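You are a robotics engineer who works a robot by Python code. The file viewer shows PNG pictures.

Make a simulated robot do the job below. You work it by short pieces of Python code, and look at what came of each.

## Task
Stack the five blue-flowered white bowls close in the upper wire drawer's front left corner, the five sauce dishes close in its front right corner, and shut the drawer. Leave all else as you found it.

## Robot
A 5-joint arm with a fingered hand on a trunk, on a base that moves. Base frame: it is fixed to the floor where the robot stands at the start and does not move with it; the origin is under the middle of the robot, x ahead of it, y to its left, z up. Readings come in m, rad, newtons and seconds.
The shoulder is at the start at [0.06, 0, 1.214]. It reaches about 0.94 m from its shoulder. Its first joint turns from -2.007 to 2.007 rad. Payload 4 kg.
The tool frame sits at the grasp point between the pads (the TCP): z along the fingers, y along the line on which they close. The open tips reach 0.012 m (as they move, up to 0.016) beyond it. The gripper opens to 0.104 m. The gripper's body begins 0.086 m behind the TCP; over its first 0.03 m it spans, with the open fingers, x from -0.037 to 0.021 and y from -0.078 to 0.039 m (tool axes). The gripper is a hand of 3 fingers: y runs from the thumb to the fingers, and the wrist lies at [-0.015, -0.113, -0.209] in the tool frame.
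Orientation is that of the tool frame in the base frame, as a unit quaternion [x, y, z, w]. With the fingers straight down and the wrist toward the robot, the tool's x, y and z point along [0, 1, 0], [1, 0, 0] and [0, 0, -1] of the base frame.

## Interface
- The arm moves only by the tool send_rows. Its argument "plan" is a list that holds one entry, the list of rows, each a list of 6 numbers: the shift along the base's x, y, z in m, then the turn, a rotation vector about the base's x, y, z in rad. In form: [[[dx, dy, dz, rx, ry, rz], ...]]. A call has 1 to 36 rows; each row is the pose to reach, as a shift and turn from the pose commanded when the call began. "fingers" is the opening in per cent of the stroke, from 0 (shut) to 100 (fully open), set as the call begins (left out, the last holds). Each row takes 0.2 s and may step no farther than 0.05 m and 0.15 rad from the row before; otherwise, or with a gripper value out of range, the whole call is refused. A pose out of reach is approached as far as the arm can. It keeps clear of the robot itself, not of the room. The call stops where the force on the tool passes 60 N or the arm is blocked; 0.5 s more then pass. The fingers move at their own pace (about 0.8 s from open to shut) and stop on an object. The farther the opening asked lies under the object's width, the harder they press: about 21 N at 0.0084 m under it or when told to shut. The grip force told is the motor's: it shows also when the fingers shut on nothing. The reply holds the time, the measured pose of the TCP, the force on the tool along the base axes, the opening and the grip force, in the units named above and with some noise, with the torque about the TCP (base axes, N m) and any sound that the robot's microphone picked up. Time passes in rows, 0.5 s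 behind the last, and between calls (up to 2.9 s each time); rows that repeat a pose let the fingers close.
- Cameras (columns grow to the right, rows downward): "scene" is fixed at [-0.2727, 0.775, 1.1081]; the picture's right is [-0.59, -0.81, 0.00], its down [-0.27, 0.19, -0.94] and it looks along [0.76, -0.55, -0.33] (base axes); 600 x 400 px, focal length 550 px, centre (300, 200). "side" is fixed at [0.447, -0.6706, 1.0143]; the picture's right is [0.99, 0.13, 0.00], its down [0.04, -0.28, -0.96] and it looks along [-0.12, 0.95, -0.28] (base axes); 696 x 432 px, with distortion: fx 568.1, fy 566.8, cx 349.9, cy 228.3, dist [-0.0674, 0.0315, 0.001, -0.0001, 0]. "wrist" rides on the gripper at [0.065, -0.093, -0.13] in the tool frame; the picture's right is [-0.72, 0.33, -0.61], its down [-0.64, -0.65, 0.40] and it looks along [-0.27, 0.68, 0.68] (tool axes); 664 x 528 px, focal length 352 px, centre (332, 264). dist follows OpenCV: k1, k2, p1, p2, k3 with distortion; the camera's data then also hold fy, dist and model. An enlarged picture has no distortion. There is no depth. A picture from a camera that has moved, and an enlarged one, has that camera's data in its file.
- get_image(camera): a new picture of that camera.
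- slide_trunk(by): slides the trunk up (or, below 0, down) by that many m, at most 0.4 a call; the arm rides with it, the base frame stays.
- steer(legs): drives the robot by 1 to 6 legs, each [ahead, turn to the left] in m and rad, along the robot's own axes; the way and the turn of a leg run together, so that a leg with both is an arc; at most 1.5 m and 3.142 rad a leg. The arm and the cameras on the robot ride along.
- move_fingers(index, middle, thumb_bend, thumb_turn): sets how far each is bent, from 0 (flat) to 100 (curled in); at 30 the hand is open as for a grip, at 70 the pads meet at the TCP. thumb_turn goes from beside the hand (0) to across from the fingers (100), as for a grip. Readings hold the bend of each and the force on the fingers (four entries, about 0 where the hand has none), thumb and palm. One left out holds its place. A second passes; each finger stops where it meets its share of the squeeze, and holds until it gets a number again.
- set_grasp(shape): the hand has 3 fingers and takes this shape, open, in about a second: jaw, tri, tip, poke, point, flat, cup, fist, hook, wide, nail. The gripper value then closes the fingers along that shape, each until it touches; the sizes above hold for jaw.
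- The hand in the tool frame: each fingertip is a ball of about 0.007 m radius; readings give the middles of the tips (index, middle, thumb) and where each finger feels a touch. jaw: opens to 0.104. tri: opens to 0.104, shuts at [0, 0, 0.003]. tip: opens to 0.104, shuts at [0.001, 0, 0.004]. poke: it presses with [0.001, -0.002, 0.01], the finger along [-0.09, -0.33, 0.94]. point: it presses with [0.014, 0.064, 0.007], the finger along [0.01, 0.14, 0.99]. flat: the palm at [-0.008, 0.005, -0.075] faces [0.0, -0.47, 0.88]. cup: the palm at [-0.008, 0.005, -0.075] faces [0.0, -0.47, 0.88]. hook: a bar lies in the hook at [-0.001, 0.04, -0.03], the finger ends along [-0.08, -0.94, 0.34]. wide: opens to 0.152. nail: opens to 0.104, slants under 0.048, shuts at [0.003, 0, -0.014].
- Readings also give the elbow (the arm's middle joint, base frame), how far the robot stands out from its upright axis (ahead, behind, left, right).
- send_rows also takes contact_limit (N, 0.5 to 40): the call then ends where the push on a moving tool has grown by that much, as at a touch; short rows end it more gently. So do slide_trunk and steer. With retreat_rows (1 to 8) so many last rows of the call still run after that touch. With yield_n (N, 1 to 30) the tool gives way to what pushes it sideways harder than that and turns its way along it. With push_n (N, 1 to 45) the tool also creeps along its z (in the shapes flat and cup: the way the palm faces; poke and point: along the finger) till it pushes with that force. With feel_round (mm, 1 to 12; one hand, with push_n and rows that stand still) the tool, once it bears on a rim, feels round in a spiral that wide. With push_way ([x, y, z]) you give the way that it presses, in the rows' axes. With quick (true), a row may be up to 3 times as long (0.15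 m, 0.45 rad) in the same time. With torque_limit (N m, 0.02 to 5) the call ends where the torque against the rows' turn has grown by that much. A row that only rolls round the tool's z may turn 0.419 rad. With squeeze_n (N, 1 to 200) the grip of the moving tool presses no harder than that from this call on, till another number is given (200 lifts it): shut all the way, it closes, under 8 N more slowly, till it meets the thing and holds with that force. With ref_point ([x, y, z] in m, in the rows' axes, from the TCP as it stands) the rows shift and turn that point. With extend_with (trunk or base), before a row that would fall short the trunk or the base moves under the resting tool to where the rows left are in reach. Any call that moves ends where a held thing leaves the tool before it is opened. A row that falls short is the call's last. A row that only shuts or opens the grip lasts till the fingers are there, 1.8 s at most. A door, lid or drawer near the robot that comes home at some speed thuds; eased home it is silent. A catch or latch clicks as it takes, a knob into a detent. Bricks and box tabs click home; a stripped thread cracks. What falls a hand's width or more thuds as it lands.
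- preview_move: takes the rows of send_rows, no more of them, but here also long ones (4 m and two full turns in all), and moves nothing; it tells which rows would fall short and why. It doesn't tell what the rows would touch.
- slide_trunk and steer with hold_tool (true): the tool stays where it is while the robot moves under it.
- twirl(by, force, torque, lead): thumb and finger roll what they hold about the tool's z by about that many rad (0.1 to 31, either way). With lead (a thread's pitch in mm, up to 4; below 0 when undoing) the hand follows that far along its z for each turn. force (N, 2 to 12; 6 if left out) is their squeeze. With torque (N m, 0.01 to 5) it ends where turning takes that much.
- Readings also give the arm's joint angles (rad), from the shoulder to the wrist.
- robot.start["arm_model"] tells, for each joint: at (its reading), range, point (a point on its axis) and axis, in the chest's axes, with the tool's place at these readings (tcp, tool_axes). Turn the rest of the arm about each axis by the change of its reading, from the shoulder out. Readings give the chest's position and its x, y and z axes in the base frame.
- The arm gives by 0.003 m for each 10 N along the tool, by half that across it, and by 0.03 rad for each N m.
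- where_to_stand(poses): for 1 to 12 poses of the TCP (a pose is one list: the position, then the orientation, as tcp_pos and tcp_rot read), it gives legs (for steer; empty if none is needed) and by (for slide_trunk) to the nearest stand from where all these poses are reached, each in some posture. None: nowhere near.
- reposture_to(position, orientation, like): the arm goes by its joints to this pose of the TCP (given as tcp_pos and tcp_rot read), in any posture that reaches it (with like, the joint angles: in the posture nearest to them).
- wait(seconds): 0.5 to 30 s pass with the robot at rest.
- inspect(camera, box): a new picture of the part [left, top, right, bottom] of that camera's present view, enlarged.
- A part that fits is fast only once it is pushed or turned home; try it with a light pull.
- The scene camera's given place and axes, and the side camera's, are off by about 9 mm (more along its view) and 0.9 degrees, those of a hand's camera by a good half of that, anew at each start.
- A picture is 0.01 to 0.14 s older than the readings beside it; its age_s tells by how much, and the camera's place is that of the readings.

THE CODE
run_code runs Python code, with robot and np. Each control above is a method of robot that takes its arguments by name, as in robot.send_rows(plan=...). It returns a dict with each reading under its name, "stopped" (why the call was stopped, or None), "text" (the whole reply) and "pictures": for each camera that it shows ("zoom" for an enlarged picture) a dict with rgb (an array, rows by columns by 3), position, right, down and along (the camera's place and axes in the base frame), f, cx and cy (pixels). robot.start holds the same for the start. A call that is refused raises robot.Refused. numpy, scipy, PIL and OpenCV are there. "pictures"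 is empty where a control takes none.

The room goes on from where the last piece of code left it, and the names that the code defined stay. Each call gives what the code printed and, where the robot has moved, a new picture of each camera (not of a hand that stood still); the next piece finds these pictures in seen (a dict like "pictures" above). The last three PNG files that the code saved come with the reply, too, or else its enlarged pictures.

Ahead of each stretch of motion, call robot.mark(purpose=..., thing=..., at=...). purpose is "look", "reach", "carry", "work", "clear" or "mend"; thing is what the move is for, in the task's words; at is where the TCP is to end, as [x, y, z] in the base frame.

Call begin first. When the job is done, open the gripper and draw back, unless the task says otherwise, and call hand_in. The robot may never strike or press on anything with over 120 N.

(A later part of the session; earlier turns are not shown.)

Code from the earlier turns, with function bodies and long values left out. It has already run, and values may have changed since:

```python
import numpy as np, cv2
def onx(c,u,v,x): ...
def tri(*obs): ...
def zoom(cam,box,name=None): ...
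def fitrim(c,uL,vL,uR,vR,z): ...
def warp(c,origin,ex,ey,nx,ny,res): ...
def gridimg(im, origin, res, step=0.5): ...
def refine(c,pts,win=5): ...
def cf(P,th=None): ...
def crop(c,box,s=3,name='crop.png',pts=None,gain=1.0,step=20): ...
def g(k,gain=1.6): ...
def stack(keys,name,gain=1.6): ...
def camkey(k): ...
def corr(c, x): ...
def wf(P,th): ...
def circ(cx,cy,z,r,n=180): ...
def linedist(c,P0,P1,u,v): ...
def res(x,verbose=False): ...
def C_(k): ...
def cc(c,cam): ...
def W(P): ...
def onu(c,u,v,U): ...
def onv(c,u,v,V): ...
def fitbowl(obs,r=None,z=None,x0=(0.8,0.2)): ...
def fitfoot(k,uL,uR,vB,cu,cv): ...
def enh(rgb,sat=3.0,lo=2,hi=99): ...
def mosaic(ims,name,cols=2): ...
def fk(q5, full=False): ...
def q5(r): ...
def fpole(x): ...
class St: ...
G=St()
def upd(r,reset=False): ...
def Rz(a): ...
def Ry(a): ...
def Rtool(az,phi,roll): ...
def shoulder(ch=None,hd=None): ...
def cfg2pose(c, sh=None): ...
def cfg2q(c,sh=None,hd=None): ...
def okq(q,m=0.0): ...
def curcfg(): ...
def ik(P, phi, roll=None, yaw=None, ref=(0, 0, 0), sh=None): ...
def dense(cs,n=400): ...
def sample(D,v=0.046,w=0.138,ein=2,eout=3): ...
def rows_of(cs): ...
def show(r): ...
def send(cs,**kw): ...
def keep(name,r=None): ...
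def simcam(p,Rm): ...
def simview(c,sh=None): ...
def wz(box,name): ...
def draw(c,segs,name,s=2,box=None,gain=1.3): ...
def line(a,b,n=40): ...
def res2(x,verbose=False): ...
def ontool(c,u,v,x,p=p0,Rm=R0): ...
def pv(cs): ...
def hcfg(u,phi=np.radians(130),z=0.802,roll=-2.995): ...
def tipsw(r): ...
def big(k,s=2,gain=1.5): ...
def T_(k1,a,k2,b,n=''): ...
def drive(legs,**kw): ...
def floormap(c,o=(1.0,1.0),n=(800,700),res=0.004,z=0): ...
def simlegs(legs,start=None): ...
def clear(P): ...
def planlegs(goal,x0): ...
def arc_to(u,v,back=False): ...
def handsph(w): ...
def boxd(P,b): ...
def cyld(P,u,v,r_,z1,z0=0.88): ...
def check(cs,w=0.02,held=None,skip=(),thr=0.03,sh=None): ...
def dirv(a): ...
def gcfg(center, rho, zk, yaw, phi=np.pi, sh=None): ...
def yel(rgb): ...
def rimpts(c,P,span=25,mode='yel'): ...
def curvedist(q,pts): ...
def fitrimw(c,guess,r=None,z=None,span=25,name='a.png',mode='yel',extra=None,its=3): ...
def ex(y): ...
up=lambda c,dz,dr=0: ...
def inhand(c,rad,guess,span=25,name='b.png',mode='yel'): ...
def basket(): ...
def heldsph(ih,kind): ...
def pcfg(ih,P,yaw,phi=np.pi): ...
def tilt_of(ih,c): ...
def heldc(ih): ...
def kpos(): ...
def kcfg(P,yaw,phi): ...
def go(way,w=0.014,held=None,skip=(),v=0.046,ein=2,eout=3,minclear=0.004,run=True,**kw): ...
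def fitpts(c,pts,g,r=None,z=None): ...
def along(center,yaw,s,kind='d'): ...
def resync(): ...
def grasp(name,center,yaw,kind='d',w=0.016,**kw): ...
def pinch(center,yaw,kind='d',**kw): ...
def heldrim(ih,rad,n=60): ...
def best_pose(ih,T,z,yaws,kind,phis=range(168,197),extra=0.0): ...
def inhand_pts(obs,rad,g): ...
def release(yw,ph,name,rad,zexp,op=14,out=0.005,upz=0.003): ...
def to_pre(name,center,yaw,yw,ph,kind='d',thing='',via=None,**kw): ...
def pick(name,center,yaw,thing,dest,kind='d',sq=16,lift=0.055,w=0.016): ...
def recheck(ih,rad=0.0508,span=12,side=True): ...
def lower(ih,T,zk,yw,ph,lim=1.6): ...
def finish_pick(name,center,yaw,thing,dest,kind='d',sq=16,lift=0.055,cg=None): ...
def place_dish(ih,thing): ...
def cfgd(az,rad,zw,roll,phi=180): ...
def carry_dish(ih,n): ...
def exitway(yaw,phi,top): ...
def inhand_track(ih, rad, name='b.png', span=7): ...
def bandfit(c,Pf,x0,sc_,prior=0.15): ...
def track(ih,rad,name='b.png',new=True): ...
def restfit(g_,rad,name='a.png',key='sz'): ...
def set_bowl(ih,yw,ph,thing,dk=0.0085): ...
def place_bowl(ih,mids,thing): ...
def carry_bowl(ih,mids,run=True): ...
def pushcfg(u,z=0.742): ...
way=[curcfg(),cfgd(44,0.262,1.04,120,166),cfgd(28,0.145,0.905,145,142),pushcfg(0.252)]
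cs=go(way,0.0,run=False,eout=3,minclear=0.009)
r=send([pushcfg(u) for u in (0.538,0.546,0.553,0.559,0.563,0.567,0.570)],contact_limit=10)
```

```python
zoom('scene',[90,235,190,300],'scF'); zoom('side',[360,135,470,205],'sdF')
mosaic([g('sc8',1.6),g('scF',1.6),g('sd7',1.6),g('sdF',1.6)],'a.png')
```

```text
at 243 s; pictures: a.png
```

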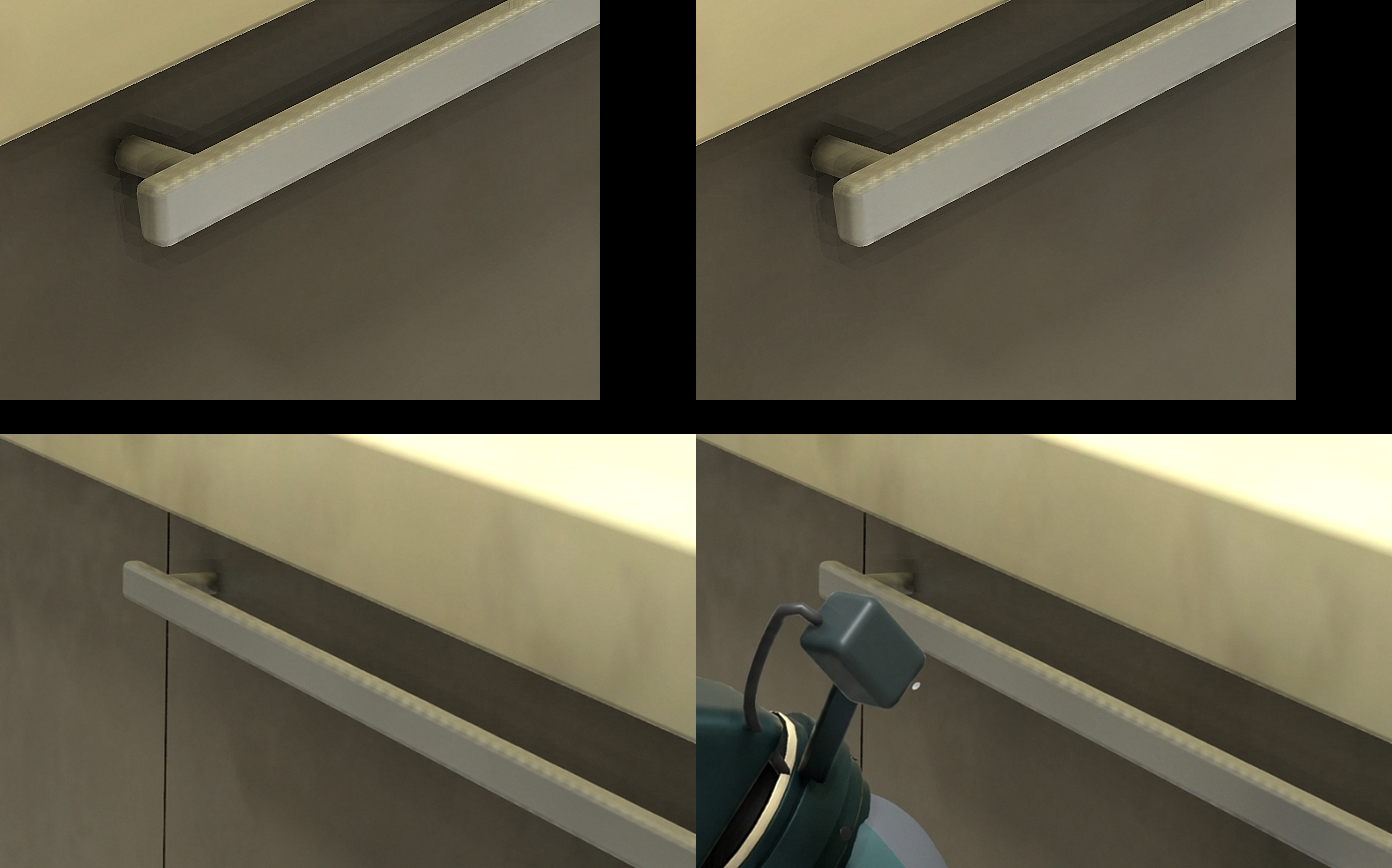

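```python
resync()
print('tool axes in counter frame', [np.round(cf(G.p+G.R[:,i])-cf(G.p),3) for i in range(3)])
for u in (0.55,0.53,0.50,0.46,0.43,0.40):
    c=pushcfg(u); p,Rm=cfg2pose(c)
    print(u, okq(cfg2q(c)), np.round(cfg2q(c),3), [np.round(cf(p+Rm@np.array(t)),3) for t in ([0.006,0.059,0.003],[-0.011,0.059,0.004],[0,-0.06,0.002])])
cs=[pushcfg(u) for u in (0.555,0.535,0.51,0.48,0.45,0.425,0.41,0.40)]
print(robot.preview_move(plan=[rows_of(cs)])['text'])
```

```text
tool axes in counter frame [array([ 0.162, -0.958,  0.236]), array([ 0.071, -0.227, -0.971]), array([0.984, 0.174, 0.031])]
0.55 True [ 0.004  1.513  1.596 -0.944  2.85 ] [array([0.558, 0.067, 0.686]), array([0.556, 0.083, 0.682]), array([0.548, 0.1  , 0.8  ])]
0.53 True [ 0.004  1.506  1.659 -1.001  2.85 ] [array([0.538, 0.067, 0.686]), array([0.536, 0.083, 0.682]), array([0.528, 0.1  , 0.8  ])]
0.5 True [ 0.004  1.503  1.747 -1.085  2.85 ] [array([0.508, 0.067, 0.686]), array([0.506, 0.083, 0.682]), array([0.498, 0.1  , 0.8  ])]
0.46 True [ 0.004  1.51   1.852 -1.198  2.85 ] [array([0.468, 0.067, 0.686]), array([0.466, 0.083, 0.682]), array([0.458, 0.1  , 0.8  ])]
0.43 True [ 0.004  1.524  1.922 -1.282  2.85 ] [array([0.438, 0.067, 0.686]), array([0.436, 0.083, 0.682]), array([0.428, 0.1  , 0.8  ])]
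0.4 True [ 0.004  1.545  1.986 -1.367  2.85 ] [array([0.408, 0.067, 0.686]), array([0.406, 0.083, 0.682]), array([0.398, 0.1  , 0.8  ])]
every row is in reach
fingertips at the last pose, as now bent (base frame): [[0.339, 0.231, 0.749], [0.331, 0.246, 0.74], [0.334, 0.236, 0.742]]
at 243 s; pictures: scene, wrist, side
```

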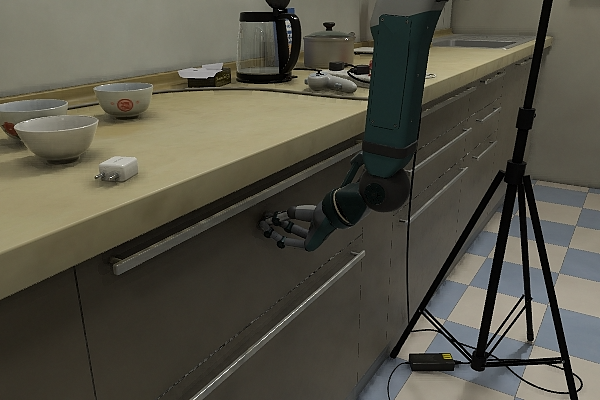

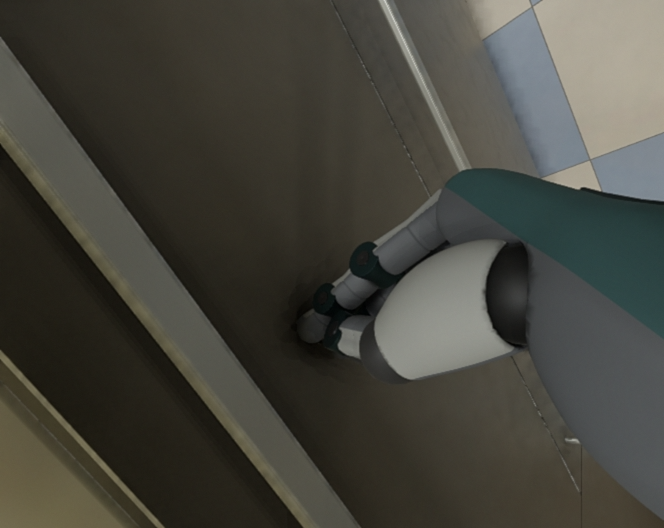

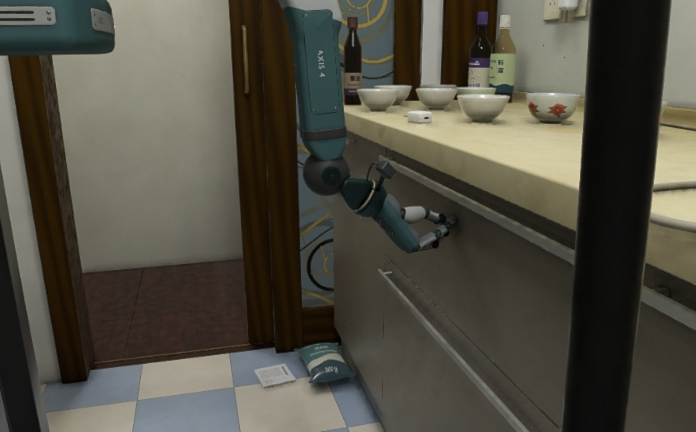

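```python
robot.mark(purpose='clear',thing='upper wire drawer',at=[float(x) for x in cfg2pose(pushcfg(0.40))[0]])
r=send([pushcfg(u) for u in (0.552,0.532,0.51)])
if r['stopped'] is None:
    r=send([pushcfg(u) for u in (0.49,0.462,0.434,0.412,0.40)],fingers=100)
print(r['text'])
zoom('scene',[90,235,190,300],'scF'); zoom('side',[360,135,470,205],'sdF')
mosaic([g('sc8',1.6),g('scF',1.6),g('sd7',1.6),g('sdF',1.6)],'a.png')
a=robot.get_image(camera='scene')['pictures']['scene']['rgb']; b=robot.get_image(camera='side')['pictures']['side']['rgb']
mosaic([robot.start['pictures']['scene']['rgb'],a,robot.start['pictures']['side']['rgb'],b],'b.png')
```

```text
t 243.6 stopped None tcp(uvz) [0.5101 0.0853 0.7442] F [ 0.3292 -0.2482 -0.5   ] T [-0.01, -0.03, 0.05] w 0.0 grip 19.1 q [ 0.003  1.499  1.719 -1.054  2.852]
  | joints allow a turn about the tool's z of: [0.0, 0.0]
  err [ 0.0002 -0.0002  0.0022] [ 0.0002  0.001  -0.0005]
t 245.7 stopped None tcp(uvz) [0.4004 0.0863 0.7439] F [-0.1451  0.1701 -0.8   ] T [0.0, 0.03, -0.01] w 0.096 grip 0.0 q [ 0.002  1.539  1.993 -1.368  2.852]
  | joints allow a turn about the tool's z of: [0.0, 0.0]
  err [0.     0.0009 0.0019] [0.0032 0.001  0.001 ]
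clock: 245.7
tcp_pos: [0.3349, 0.2358, 0.7439]
tcp_rot: [0.646, -0.257, 0.415, -0.586]
force: [-0.2, 0.1, -0.8]
torque: [0.0, 0.03, -0.01]
width: 0.096
grip_force: 0.0
shape: jaw
bend: [31.0, 30.0, 34.0, 97.0]
finger forces: [0.1, 0.0, 0.1, 0.1, 0.0, 0.1]
fingertips: [[0.006, 0.0589, 0.0029], [-0.0114, 0.0587, 0.0037], [0.0002, -0.0597, 0.0018]]
joint angles: [0.002, 1.539, 0.0, 1.993, 0.0, -1.368, 2.852]
elbow: [0.2261, 0.1949, 1.1887]
joints allow a turn about the tool's z of: [0.0, 0.0]
trunk travel left (down, up): [-0.727, 0.263]
robot x, y, heading: [-0.1413, 0.0349, 0.404]
stands out: [0.534, 0.286, 0.326, 0.326]
chest position: [-0.1422, 0.0371, 1.2128]
chest axes: [[0.9192, 0.3938, 0.0], [-0.3938, 0.9192, -0.0001], [0.0, 0.0001, 1.0]]
at 247 s; pictures: scene, wrist, side, a.png, b.png
```

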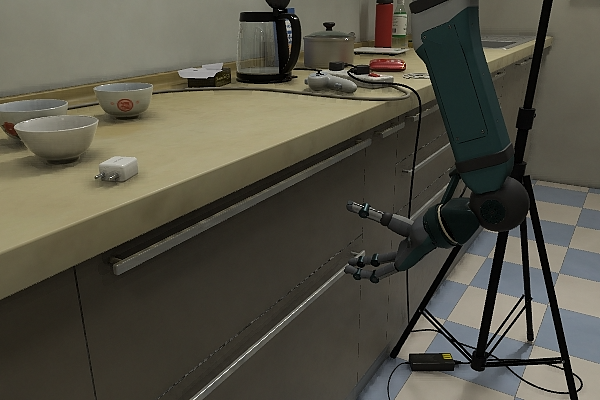

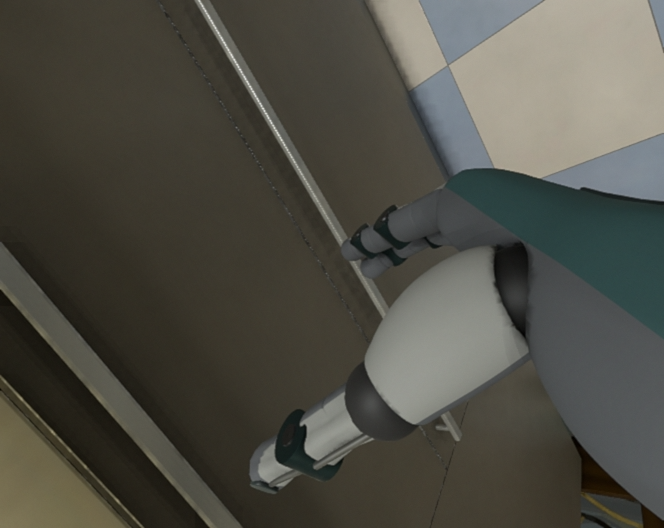

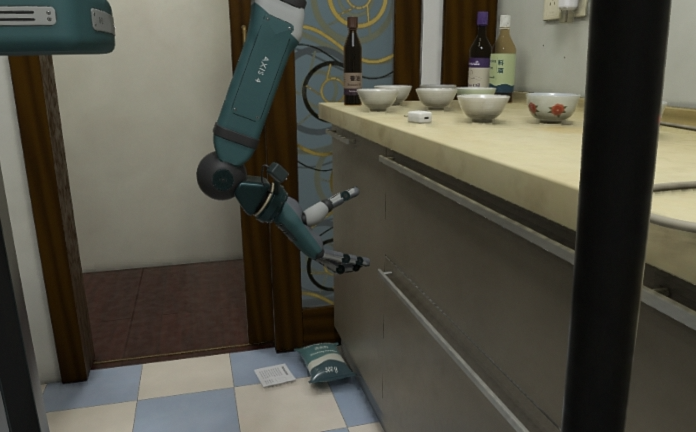

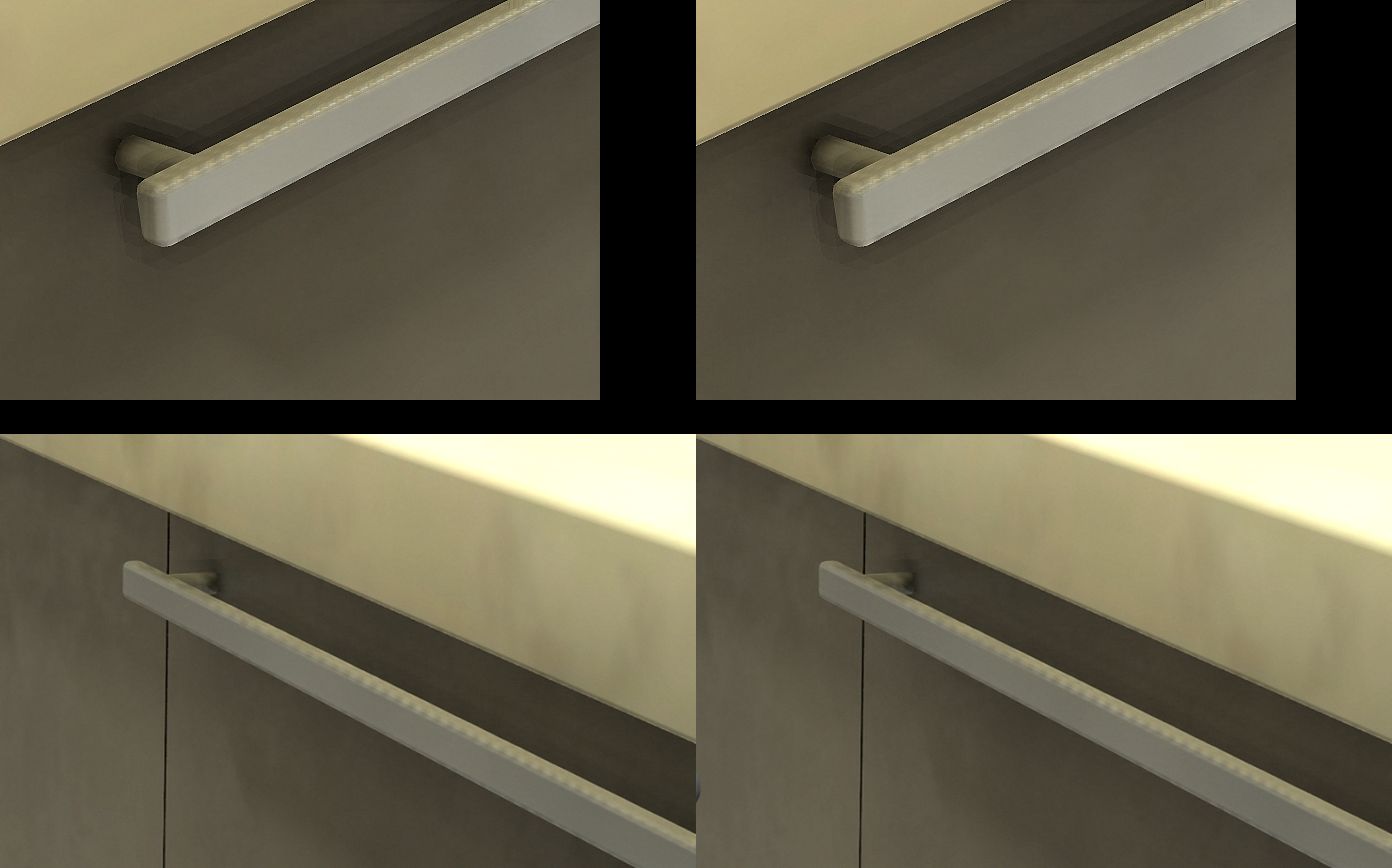

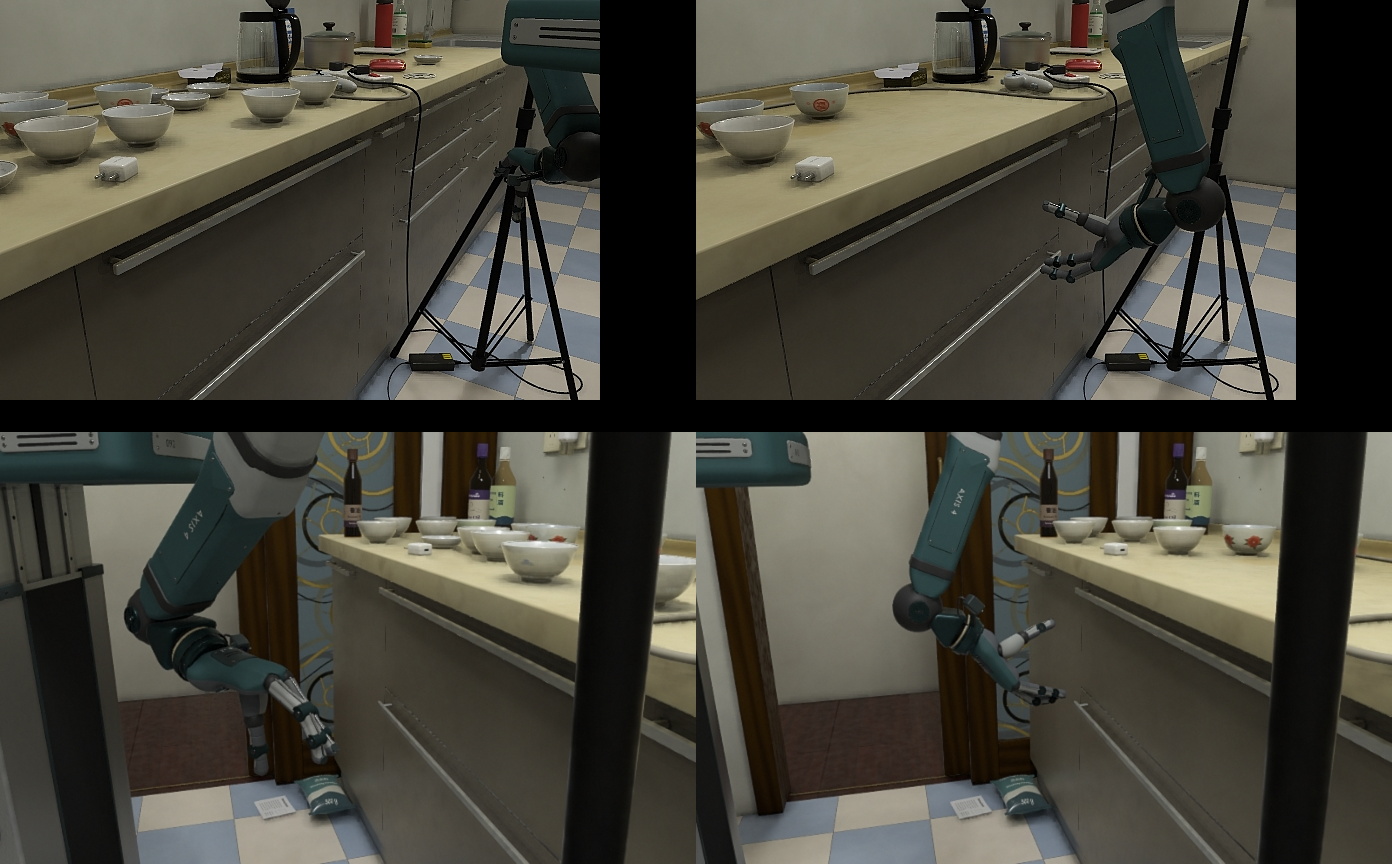

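Request:
hand_in()

```text
Handed in.
```

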